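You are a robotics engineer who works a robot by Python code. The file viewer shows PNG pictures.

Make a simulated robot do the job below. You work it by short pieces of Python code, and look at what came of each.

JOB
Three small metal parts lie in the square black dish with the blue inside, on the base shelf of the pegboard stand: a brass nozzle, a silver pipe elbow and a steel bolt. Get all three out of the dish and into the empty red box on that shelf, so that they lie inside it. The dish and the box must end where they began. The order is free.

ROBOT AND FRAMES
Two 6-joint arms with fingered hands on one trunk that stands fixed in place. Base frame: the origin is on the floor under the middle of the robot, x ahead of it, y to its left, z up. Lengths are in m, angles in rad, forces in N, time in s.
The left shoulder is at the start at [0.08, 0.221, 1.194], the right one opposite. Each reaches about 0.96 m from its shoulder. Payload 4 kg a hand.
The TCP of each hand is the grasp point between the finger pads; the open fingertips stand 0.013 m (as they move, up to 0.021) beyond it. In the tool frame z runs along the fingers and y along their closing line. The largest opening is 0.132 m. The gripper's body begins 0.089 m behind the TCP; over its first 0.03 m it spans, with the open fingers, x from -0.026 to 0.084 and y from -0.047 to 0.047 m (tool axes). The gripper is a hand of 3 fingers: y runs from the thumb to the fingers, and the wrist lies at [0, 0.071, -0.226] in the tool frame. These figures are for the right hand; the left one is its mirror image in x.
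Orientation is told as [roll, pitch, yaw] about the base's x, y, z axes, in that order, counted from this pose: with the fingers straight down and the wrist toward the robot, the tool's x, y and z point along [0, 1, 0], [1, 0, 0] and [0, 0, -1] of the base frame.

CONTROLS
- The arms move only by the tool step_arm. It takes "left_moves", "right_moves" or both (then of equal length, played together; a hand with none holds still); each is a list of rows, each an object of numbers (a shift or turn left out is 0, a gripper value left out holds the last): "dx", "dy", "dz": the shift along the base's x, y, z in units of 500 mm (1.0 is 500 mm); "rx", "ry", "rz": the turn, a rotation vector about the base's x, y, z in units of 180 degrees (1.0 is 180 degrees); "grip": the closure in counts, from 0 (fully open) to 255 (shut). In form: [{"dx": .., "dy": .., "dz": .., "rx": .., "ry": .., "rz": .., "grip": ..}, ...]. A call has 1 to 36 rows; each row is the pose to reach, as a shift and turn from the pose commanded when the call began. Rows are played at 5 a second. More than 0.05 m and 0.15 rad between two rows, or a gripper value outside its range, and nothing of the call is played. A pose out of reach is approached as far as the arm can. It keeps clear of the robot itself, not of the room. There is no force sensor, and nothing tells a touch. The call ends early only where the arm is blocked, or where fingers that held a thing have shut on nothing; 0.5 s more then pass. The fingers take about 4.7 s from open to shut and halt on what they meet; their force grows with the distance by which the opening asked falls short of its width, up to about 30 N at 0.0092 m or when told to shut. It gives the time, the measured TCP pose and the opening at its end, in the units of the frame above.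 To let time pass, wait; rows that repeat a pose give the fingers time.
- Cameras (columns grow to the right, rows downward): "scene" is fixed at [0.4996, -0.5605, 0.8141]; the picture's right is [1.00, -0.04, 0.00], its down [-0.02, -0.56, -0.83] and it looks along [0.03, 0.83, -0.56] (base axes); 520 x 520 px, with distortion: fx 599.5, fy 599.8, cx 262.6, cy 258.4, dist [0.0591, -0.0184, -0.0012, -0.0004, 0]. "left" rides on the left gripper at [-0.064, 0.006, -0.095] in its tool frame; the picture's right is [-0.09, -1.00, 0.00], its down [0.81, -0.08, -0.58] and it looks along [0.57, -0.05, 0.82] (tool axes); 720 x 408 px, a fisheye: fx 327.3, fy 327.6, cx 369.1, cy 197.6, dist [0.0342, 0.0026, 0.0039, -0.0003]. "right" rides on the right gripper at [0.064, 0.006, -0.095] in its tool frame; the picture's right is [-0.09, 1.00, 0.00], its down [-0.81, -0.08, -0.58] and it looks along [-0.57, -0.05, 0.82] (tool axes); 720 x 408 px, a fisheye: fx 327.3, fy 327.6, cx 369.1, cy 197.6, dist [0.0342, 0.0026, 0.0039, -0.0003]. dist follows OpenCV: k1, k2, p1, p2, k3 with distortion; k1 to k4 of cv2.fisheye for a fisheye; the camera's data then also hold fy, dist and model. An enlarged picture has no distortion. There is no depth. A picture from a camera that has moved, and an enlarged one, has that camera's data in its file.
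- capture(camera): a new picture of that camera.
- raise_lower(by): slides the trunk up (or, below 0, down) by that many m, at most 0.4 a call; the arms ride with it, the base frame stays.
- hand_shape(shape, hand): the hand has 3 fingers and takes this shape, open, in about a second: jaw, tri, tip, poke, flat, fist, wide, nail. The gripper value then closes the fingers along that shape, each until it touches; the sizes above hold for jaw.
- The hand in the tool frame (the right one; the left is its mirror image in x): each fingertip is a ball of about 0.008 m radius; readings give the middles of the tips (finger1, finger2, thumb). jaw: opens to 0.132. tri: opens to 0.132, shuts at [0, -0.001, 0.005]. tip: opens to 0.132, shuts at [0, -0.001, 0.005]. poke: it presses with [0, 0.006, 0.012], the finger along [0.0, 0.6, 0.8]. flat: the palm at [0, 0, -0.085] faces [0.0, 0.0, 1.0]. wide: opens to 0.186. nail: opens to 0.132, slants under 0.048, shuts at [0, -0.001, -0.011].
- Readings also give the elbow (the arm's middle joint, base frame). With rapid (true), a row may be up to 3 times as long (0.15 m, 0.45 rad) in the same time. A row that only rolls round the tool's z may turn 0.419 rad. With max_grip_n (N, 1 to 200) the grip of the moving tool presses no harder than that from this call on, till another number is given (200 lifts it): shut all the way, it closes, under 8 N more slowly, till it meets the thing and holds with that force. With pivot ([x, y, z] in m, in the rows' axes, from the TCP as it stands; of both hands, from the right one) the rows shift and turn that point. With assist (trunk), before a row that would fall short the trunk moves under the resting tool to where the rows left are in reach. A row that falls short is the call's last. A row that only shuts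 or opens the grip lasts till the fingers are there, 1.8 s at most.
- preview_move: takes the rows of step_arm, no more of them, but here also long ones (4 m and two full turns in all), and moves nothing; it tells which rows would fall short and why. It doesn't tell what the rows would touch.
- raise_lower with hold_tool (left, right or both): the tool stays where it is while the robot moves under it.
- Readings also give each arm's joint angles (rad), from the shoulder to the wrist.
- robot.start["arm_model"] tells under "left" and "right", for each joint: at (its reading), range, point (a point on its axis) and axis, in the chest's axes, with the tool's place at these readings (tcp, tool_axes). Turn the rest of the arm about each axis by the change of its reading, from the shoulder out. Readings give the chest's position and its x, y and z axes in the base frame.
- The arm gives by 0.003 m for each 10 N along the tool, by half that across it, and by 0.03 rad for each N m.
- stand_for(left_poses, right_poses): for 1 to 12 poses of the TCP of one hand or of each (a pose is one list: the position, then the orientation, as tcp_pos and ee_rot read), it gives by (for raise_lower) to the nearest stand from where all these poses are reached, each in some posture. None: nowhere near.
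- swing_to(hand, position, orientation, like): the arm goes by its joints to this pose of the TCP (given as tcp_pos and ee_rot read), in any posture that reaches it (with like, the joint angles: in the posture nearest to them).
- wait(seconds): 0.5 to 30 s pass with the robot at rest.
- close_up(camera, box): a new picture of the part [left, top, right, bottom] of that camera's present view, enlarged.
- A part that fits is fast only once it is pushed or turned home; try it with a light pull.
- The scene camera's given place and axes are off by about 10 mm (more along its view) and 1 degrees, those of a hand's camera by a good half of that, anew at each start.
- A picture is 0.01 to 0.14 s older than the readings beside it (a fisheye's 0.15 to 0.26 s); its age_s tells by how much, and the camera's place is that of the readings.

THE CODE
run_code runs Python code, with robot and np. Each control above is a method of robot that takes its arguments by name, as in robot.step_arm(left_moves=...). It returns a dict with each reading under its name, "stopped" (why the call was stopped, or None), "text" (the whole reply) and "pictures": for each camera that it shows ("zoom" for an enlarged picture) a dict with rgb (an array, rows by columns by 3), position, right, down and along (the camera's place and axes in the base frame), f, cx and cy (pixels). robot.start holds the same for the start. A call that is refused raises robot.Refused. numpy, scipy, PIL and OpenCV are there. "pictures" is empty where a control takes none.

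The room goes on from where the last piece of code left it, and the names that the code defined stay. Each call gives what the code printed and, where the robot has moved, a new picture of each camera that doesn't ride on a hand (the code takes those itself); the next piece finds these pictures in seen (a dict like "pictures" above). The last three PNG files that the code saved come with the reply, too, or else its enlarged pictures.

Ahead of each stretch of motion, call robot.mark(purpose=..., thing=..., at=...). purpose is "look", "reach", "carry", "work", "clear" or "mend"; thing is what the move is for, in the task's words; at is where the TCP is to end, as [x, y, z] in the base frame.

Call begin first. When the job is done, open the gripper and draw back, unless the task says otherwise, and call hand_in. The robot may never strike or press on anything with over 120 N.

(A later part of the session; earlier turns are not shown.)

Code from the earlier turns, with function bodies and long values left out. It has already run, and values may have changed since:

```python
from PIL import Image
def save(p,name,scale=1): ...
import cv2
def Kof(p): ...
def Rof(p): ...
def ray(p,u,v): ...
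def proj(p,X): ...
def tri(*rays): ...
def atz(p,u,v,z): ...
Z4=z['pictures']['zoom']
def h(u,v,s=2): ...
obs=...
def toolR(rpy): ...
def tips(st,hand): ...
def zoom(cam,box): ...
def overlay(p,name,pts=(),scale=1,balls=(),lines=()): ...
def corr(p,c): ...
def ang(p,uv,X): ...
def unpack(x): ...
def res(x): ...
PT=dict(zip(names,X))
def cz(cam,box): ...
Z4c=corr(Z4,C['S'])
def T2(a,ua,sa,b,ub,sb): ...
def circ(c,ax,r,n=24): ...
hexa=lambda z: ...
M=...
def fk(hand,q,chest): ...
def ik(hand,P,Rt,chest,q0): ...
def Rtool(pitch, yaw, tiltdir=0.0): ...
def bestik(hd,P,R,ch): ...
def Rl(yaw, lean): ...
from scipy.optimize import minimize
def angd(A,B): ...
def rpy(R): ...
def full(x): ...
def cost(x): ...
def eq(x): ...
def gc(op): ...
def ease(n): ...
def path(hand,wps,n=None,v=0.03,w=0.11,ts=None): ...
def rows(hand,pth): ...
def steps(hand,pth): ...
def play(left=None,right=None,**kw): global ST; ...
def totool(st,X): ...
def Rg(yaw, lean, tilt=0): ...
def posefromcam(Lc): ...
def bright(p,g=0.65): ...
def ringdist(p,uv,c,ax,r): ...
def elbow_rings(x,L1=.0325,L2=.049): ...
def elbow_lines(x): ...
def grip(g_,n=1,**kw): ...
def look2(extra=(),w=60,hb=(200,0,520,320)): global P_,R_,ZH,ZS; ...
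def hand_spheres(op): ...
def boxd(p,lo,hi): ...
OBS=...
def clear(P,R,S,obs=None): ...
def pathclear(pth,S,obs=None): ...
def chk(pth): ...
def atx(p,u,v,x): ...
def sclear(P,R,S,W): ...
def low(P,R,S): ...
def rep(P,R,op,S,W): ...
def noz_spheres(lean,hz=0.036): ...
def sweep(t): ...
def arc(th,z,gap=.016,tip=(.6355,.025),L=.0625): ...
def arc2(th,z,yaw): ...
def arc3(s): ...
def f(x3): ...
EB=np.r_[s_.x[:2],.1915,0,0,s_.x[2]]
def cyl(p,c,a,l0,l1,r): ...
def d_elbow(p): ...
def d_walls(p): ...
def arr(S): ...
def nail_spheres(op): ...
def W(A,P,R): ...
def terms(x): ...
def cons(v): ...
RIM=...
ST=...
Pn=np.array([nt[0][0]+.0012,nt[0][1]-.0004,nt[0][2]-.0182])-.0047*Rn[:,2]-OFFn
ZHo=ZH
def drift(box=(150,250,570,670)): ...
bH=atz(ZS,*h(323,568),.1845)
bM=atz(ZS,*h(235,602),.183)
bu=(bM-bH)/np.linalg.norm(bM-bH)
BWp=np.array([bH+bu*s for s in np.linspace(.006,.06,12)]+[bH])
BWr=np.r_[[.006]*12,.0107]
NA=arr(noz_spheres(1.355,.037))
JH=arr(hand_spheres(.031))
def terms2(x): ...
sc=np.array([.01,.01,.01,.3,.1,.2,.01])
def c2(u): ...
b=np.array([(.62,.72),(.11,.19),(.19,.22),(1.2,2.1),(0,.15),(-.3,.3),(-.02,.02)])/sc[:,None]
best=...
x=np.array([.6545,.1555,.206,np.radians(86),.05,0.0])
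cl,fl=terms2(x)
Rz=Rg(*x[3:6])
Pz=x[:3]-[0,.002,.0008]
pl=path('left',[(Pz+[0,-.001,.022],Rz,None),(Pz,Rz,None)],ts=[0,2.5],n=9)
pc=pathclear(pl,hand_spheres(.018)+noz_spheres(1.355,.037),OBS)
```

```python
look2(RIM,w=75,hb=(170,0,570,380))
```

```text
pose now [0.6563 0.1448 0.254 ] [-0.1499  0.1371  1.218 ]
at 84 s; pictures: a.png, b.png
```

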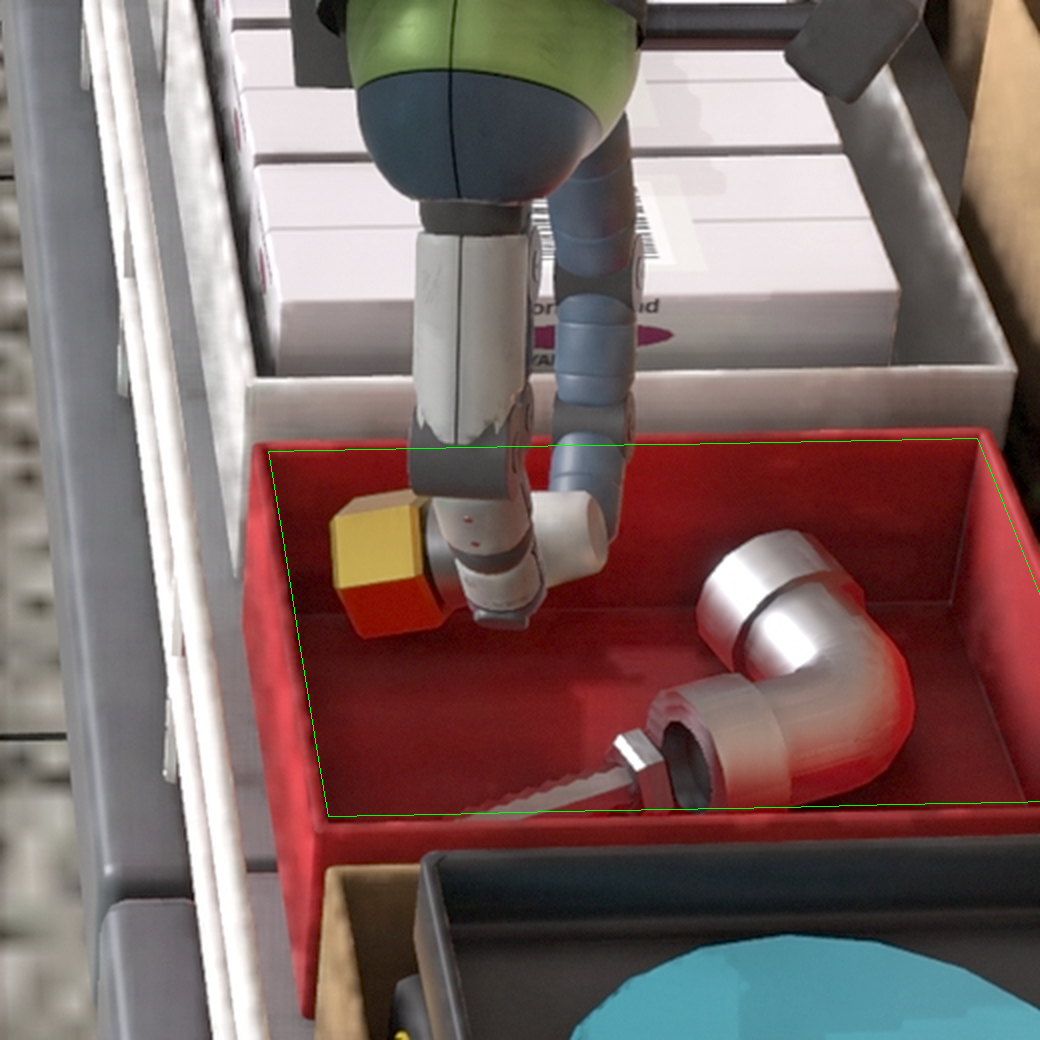

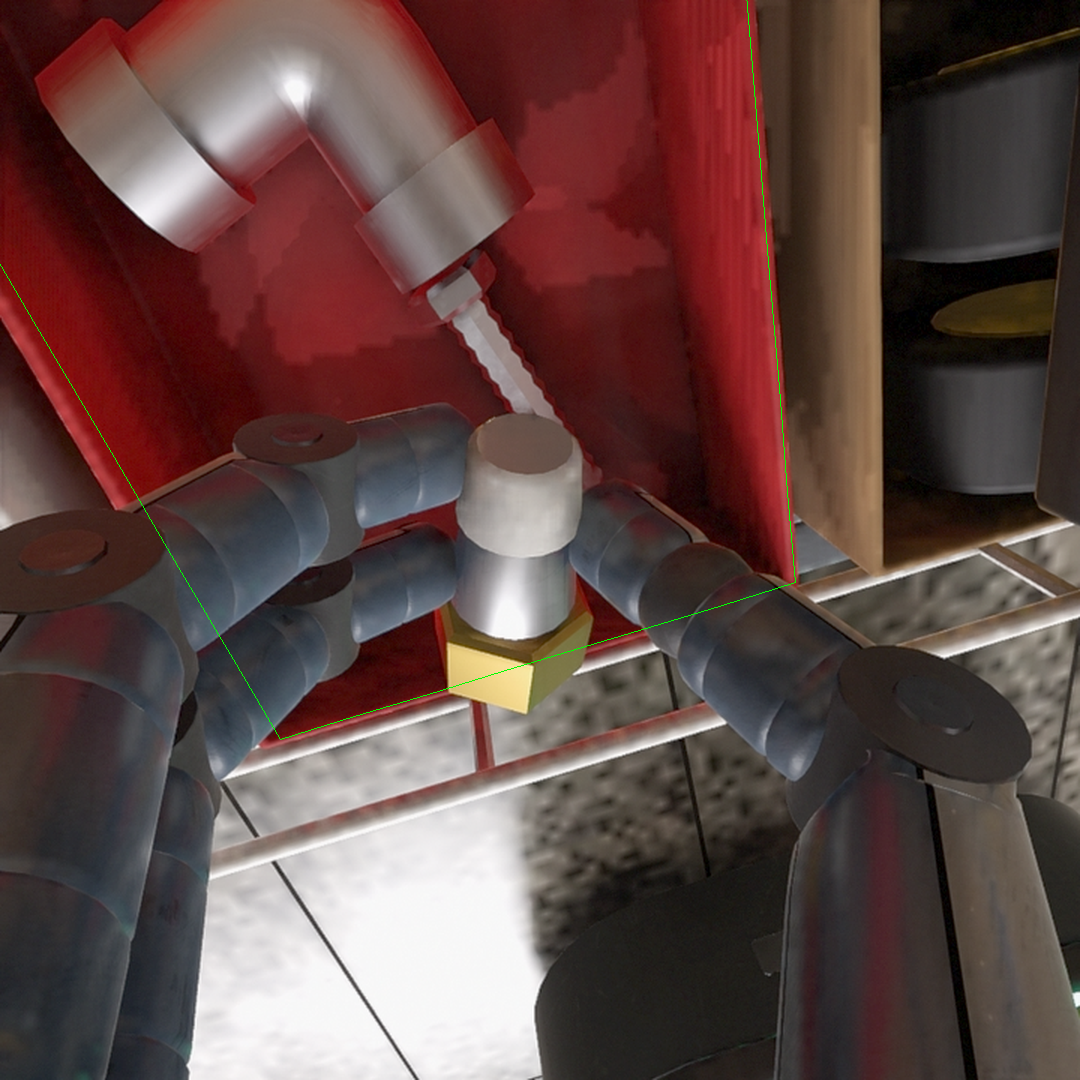

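```python
x=np.array([.6535,.155,.206,np.radians(85),.11,-0.03]); cl,fl=terms2(x); x[2]-=fl-.0012; print(x,terms2(x))
Rz=Rg(*x[3:6]); Pz=x[:3]-[0,.002,.0008]
pl=path('left',[(Pz+[0,-.001,.022],Rz,None),(Pz,Rz,None)],ts=[0,2.5],n=9)
pc=pathclear(pl,hand_spheres(.018)+noz_spheres(1.355,.037),OBS); print(pc)
if terms2(x)[0].min()>.002 and min(pc.values())>.003 and chk(pl):
    robot.mark(purpose='carry',thing='brass nozzle',at=list(map(float,Pz)))
    play(pl)
    if ST['stopped'] is None and abs(ST['left_tcp_pos'][2]-Pz[2])<.004:
        robot.mark(purpose='clear',thing='brass nozzle',at=[.55,.14,.34])
        grip(gc(.031))
```

```text
[ 0.6535  0.155   0.2069  1.4835  0.11   -0.03  ] (array([0.0044, 0.0265, 0.0062, 0.02  , 0.0043, 0.0149]), np.float64(0.0012000000000000066))
{'red-x': 0.0062, 'red+x': 0.0934, 'red-y': 0.0225, 'red+y': 0.0109, 'rear': 0.073, 'white': 0.0208, 'cart': 0.0391, 'dish+y': 0.0633, 'dish-y': 0.1981, 'dish-x': 0.067, 'dish+x': 0.1199}
steps (9, np.float64(0.008301255573560849), np.float64(0.09670111491968761)) ikerr 0.0000 min [ 0.0198  0.4959  0.      1.009   0.7351 -1.765   1.216 ] max [ 0.051   0.572   0.      1.0985  0.834  -1.5181  1.4271] dq [0.0104 0.0276 0.     0.0371 0.0338 0.06   0.0787]
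every row is in reach
left fingertips at the last pose, as now bent (base frame): [[0.667, 0.166, 0.203], [0.643, 0.171, 0.2], [0.652, 0.136, 0.203]]
clock: 85.9
left_tcp_pos: [0.6534, 0.1543, 0.2075]
left_ee_rot: [-0.11, 0.028, 1.484]
left_opening: 0.0163
left_shape: jaw
left_fingertips: [[-0.0121, 0.0134, 0.0051], [0.0119, 0.016, 0.0044], [-0.0008, -0.0186, 0.0033]]
left_joint angles: [0.023, 0.503, 0.0, 1.023, 0.733, -1.524, 1.384]
left_elbow: [0.2933, 0.2242, 0.4864]
right_tcp_pos: [0.4092, -0.2202, 0.1605]
right_ee_rot: [-0.003, -0.398, 0.005]
right_opening: 0.1319
right_shape: jaw
right_fingertips: [[0.0126, 0.0737, 0.0053], [-0.0115, 0.0735, 0.0052], [-0.0001, -0.075, 0.0043]]
right_joint angles: [-0.002, -0.199, 0.0, 1.813, -0.002, -1.913, -0.003]
right_elbow: [0.044, -0.2221, 0.4175]
left joints allow a turn about the tool's z of: [4.538, -1.396]
trunk travel left (down, up): [-0.047, 0.793]
chest position: [0.0016, 0.0001, 0.7947]
chest axes: [[1.0, 0.0, -0.0023], [0.0, 1.0, 0.0], [0.0023, 0.0, 1.0]]
stopped None | cmd [0.6535 0.153  0.2061] [-0.11    0.03    1.4835]
clock: 87.1
left_tcp_pos: [0.6536, 0.1554, 0.2075]
left_ee_rot: [-0.11, 0.028, 1.484]
left_opening: 0.0309
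left_shape: jaw
left_fingertips: [[-0.0118, 0.0234, 0.0058], [0.0123, 0.0235, 0.0063], [0.0, -0.0237, 0.0039]]
left_joint angles: [0.023, 0.503, 0.0, 1.023, 0.733, -1.524, 1.384]
left_elbow: [0.2933, 0.2242, 0.4864]
right_tcp_pos: [0.4092, -0.2202, 0.1605]
right_ee_rot: [-0.003, -0.398, 0.005]
right_opening: 0.1319
right_shape: jaw
right_fingertips: [[0.0126, 0.0737, 0.0053], [-0.0115, 0.0735, 0.0052], [-0.0001, -0.075, 0.0043]]
right_joint angles: [-0.002, -0.199, 0.0, 1.813, -0.002, -1.913, -0.003]
right_elbow: [0.044, -0.2221, 0.4175]
left joints allow a turn about the tool's z of: [4.538, -1.396]
trunk travel left (down, up): [-0.047, 0.793]
chest position: [0.0016, 0.0001, 0.7947]
chest axes: [[1.0, 0.0, -0.0022], [0.0, 1.0, 0.0], [0.0022, 0.0, 1.0]]
stopped None | cmd [0.6535 0.153  0.2061] [-0.11    0.03    1.4835]
at 87 s; pictures: scene
```

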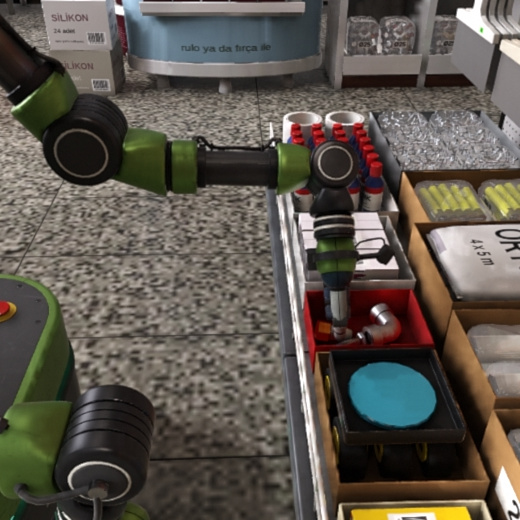

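```python
look2(RIM,w=75,hb=(170,0,570,380))
```

```text
pose now [0.6534 0.1555 0.2069] [-0.1129  0.0264  1.4815]
at 87 s; pictures: a.png, b.png
```

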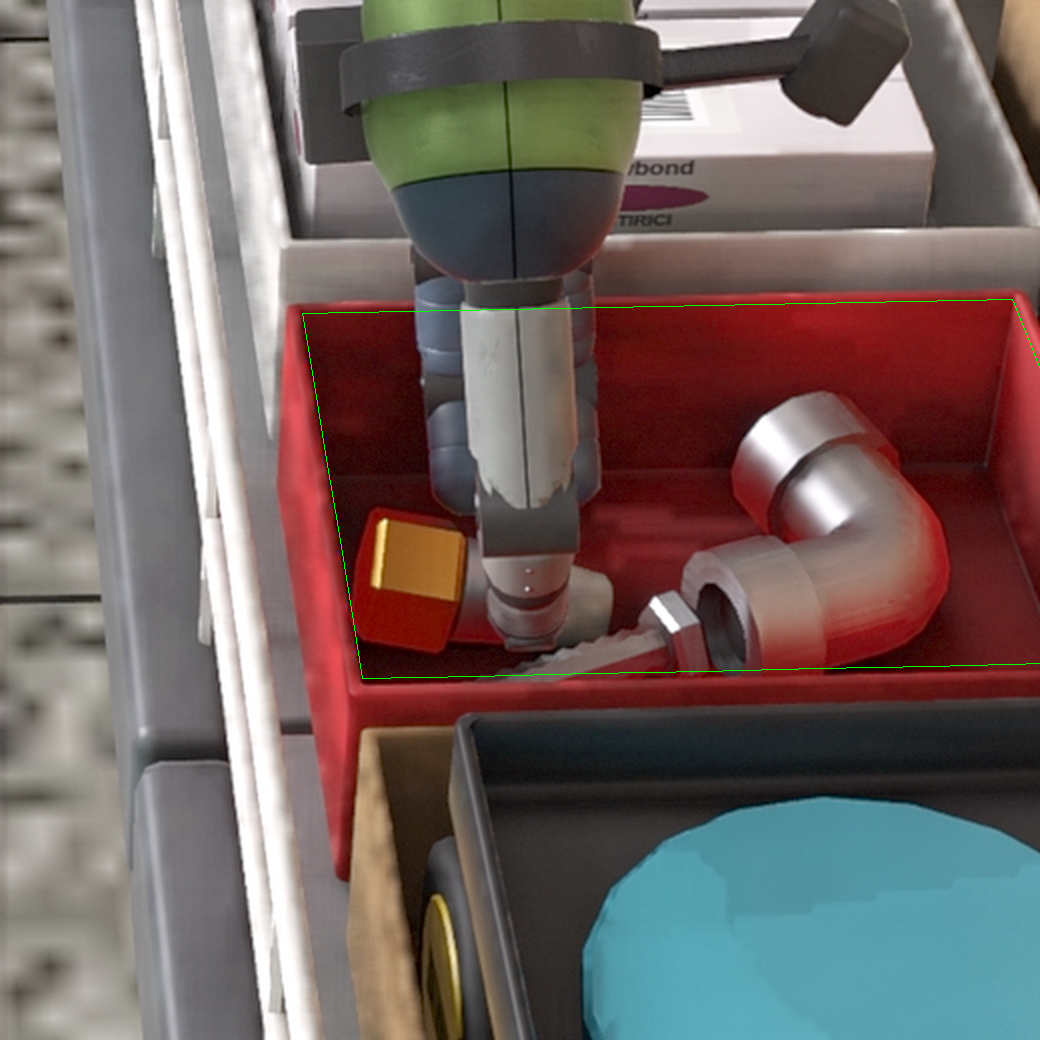

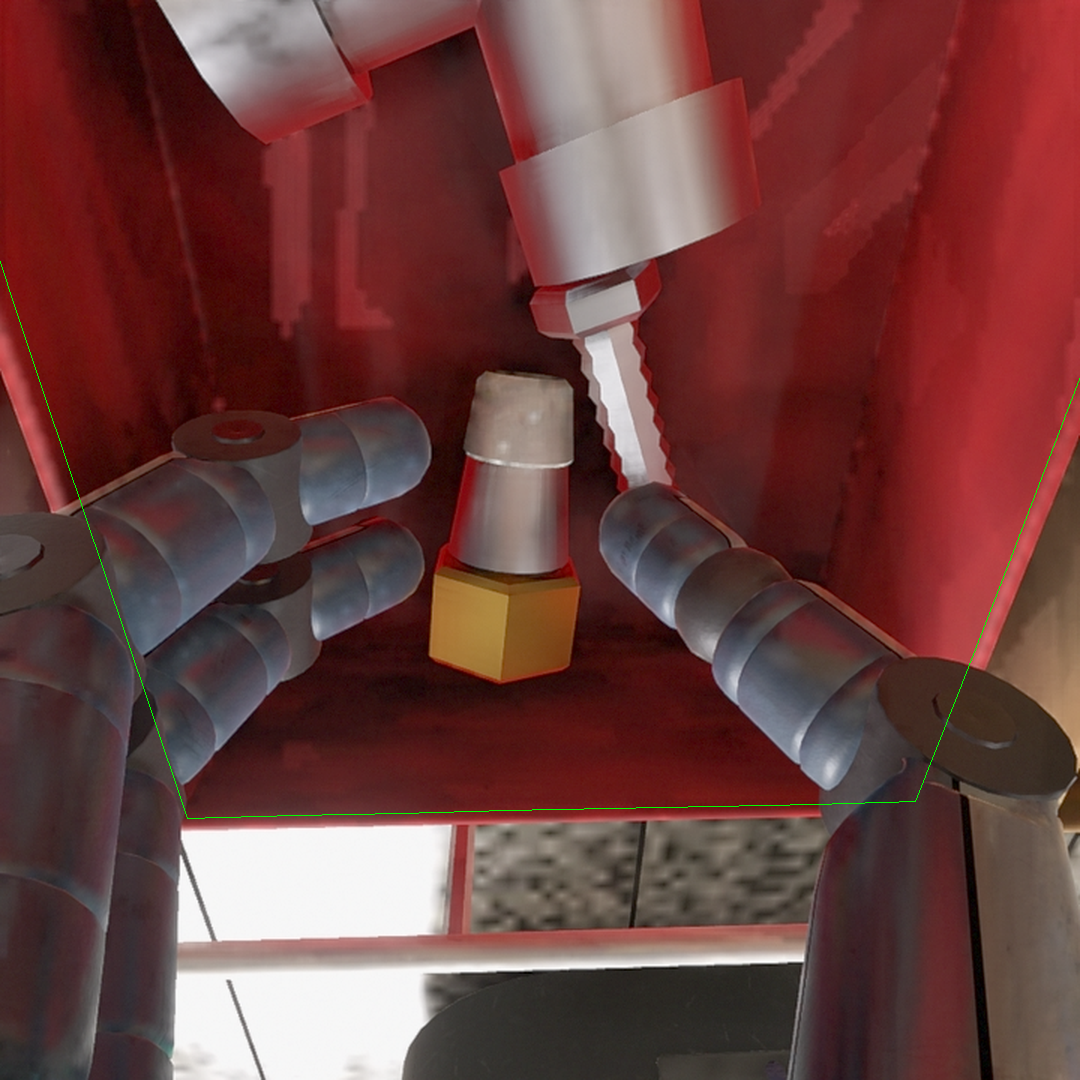

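```python
Z4n=cz('scene',[280,280,520,520])
a=cv2.cvtColor(Z4['rgb'].astype(np.uint8),cv2.COLOR_RGB2GRAY); b=cv2.cvtColor(Z4n['rgb'].astype(np.uint8),cv2.COLOR_RGB2GRAY)
A=cv2.resize(a,None,fx=2,fy=2,interpolation=cv2.INTER_CUBIC);B=cv2.resize(b,None,fx=2,fy=2,interpolation=cv2.INTER_CUBIC)
for k in ['dish+y-x','dish-y+x','dish-y-x','red+y+x','red-y+x','red-y-x','cart-y-x']:
    u,v=obs[k]['S']; t=A[v-18:v+18,u-18:u+18]; y0=max(0,v-50); r_=cv2.matchTemplate(B[y0:v+50,u-50:u+50],t,cv2.TM_CCOEFF_NORMED); _,m,_,l_=cv2.minMaxLoc(r_)
    un,vn=u-50+l_[0]+18,y0+l_[1]+18; print(k,round(m,2),atz(Z4n,*h(un,vn),PT[k][2])-atz(Z4c,*h(u,v),PT[k][2]))
overlay(bright(Z4n,.8),'a.png',lines=[M[-1],[PT[k] for k in ['red+y-x','red+y+x','red-y+x','red-y-x','red+y-x']]],scale=2)
```

```text
dish+y-x 0.98 [ 0.0034 -0.0001  0.    ]
dish-y+x 0.72 [0.004  0.0009 0.    ]
dish-y-x 0.92 [0.004  0.0002 0.    ]
red+y+x 0.99 [0.0002 0.0006 0.    ]
red-y+x 0.96 [-0.0001  0.001   0.    ]
red-y-x 0.99 [0. 0. 0.]
cart-y-x 0.9 [ 0.0005 -0.      0.    ]
at 87 s; pictures: a.png
```

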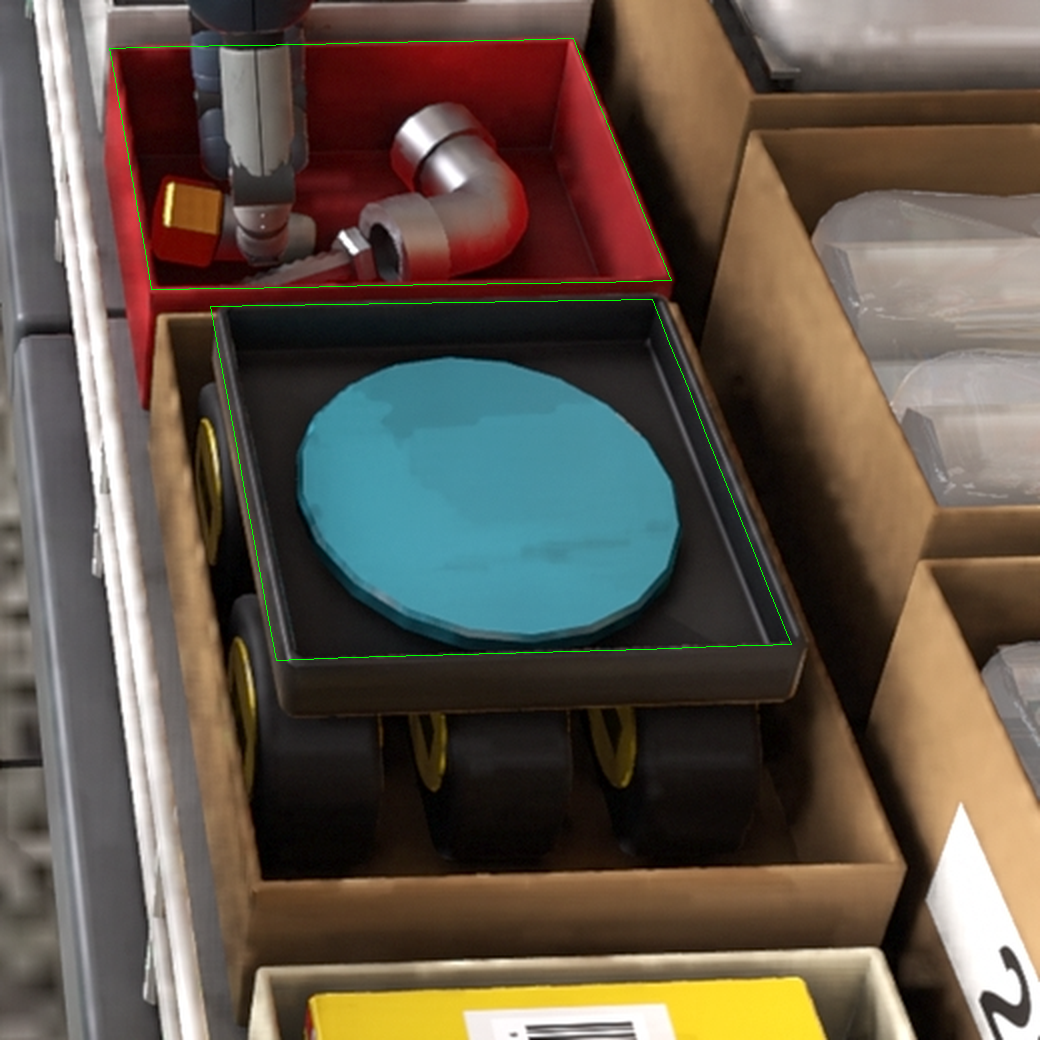

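```python
Pend=np.array([.54,.15,.35])
pl=path('left',[(Pz+[0,-.003,.07],Rz,None),(Pend,Rg(np.radians(85),.4,-.03),0.)],ts=[3,0],n=20)
pc={k:min(float(clear(P,R,hand_spheres(.132*(1-g/255)),OBS)[k]) for P,R,g in pl) for k in OBS}; print(pc)
if min(pc.values())>.003 and chk(pl):
    robot.mark(purpose='clear',thing='brass nozzle',at=list(map(float,Pend)))
    play(pl)
    Zf_=cz('scene',[285,265,485,465]); overlay(bright(Zf_,.8),'a.png',scale=2)
    Zg_=cz('left',[200,0,520,150]); overlay(bright(Zg_,.8),'b.png',scale=1.4)
```

```text
{'red-x': 0.026, 'red+x': 0.0957, 'red-y': 0.0184, 'red+y': 0.0072, 'rear': 0.074, 'white': 0.0177, 'cart': 0.0359, 'dish+y': 0.0599, 'dish-y': 0.1948, 'dish-x': 0.0636, 'dish+x': 0.1183}
steps (20, np.float64(0.018671683950634704), np.float64(0.03304366180985008)) ikerr 0.0000 min [ 0.0157  0.0601  0.      1.0199  0.733  -1.7784  1.384 ] max [ 0.0363  0.5032  0.      2.0169  0.7797 -1.524   1.6309] dq [0.0024 0.0486 0.     0.0812 0.005  0.0407 0.039 ]
every row is in reach
left fingertips at the last pose, as now bent (base frame): [[0.555, 0.173, 0.35], [0.533, 0.176, 0.34], [0.539, 0.127, 0.348]]
clock: 91.6
left_tcp_pos: [0.5401, 0.1508, 0.3496]
left_ee_rot: [-0.402, 0.025, 1.483]
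left_opening: 0.132
left_shape: jaw
left_fingertips: [[-0.0115, 0.0741, 0.006], [0.0117, 0.0734, 0.0056], [0.0008, -0.0759, 0.0049]]
left_joint angles: [0.037, 0.063, 0.0, 2.021, 0.777, -1.723, 1.571]
left_elbow: [0.1407, 0.2246, 0.4236]
right_tcp_pos: [0.4092, -0.2202, 0.1605]
right_ee_rot: [-0.003, -0.398, 0.005]
right_opening: 0.1319
right_shape: jaw
right_fingertips: [[0.0126, 0.0737, 0.0053], [-0.0115, 0.0735, 0.0052], [-0.0001, -0.075, 0.0043]]
right_joint angles: [-0.002, -0.199, 0.0, 1.813, -0.002, -1.913, -0.003]
right_elbow: [0.044, -0.2221, 0.4175]
left joints allow a turn about the tool's z of: [0.349, -1.396]
trunk travel left (down, up): [-0.047, 0.793]
chest position: [0.0011, 0.0001, 0.7947]
chest axes: [[1.0, 0.0, -0.0016], [0.0, 1.0, 0.0], [0.0016, 0.0, 1.0]]
stopped None | cmd [0.54 0.15 0.35] [-0.4     0.03    1.4835]
at 92 s; pictures: scene, a.png, b.png
```

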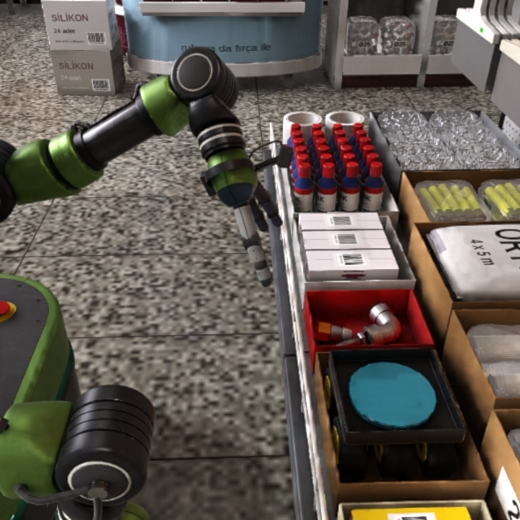

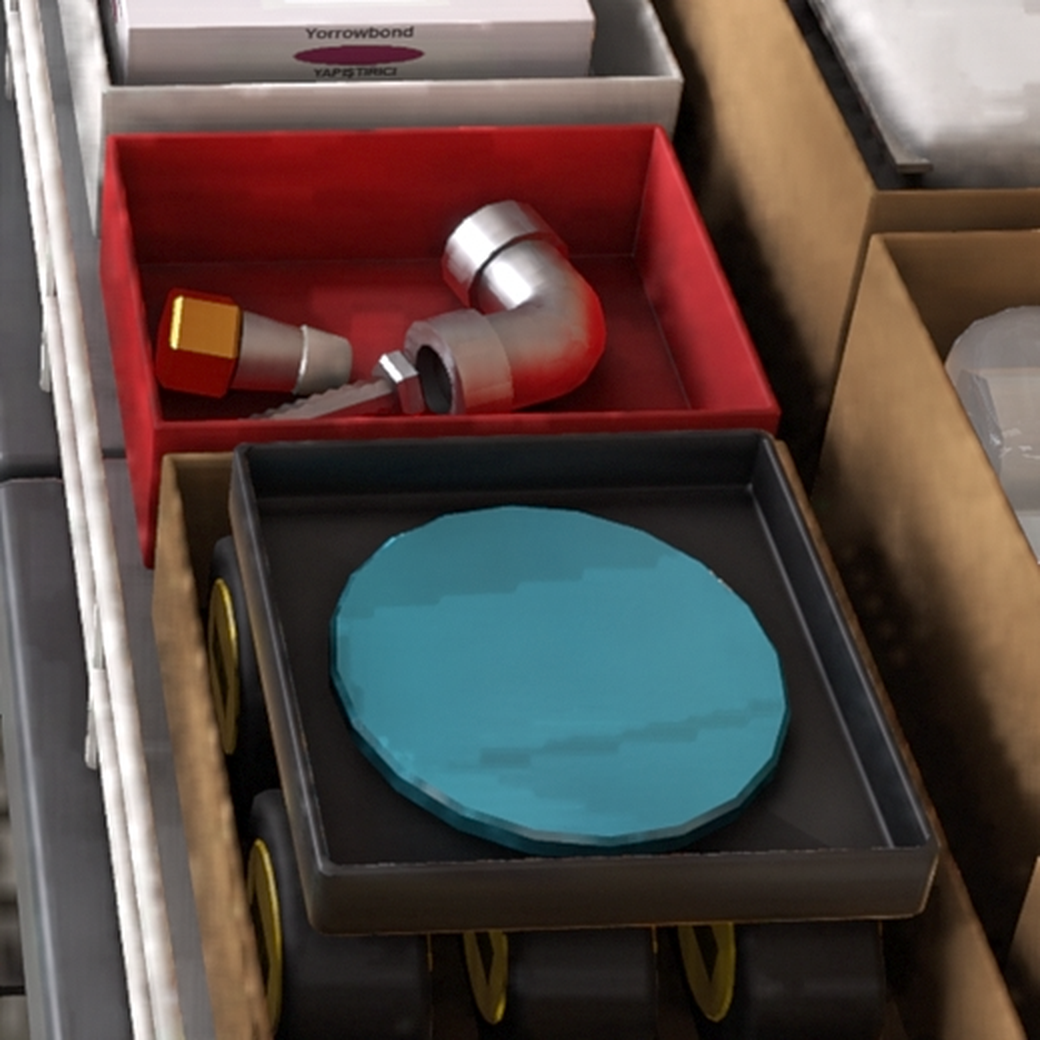

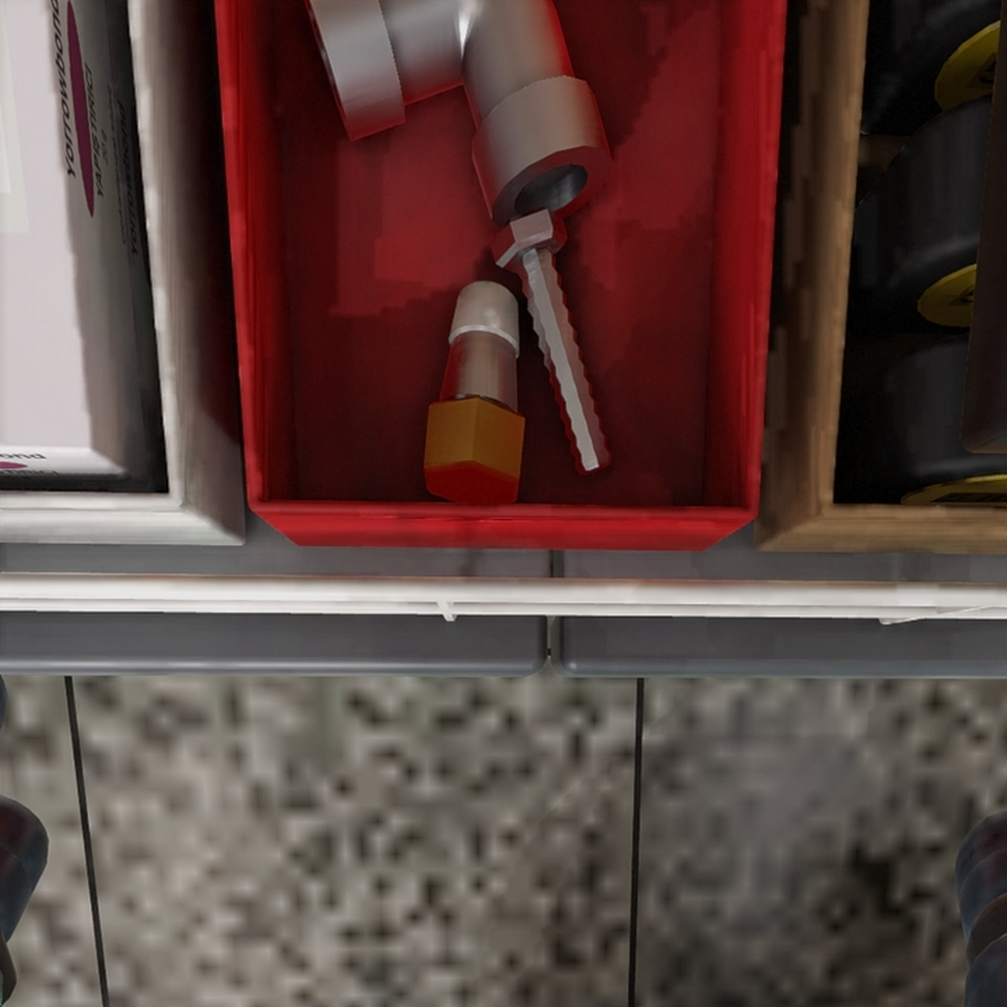

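Request:
hand_in()

```text
Handed in.
```

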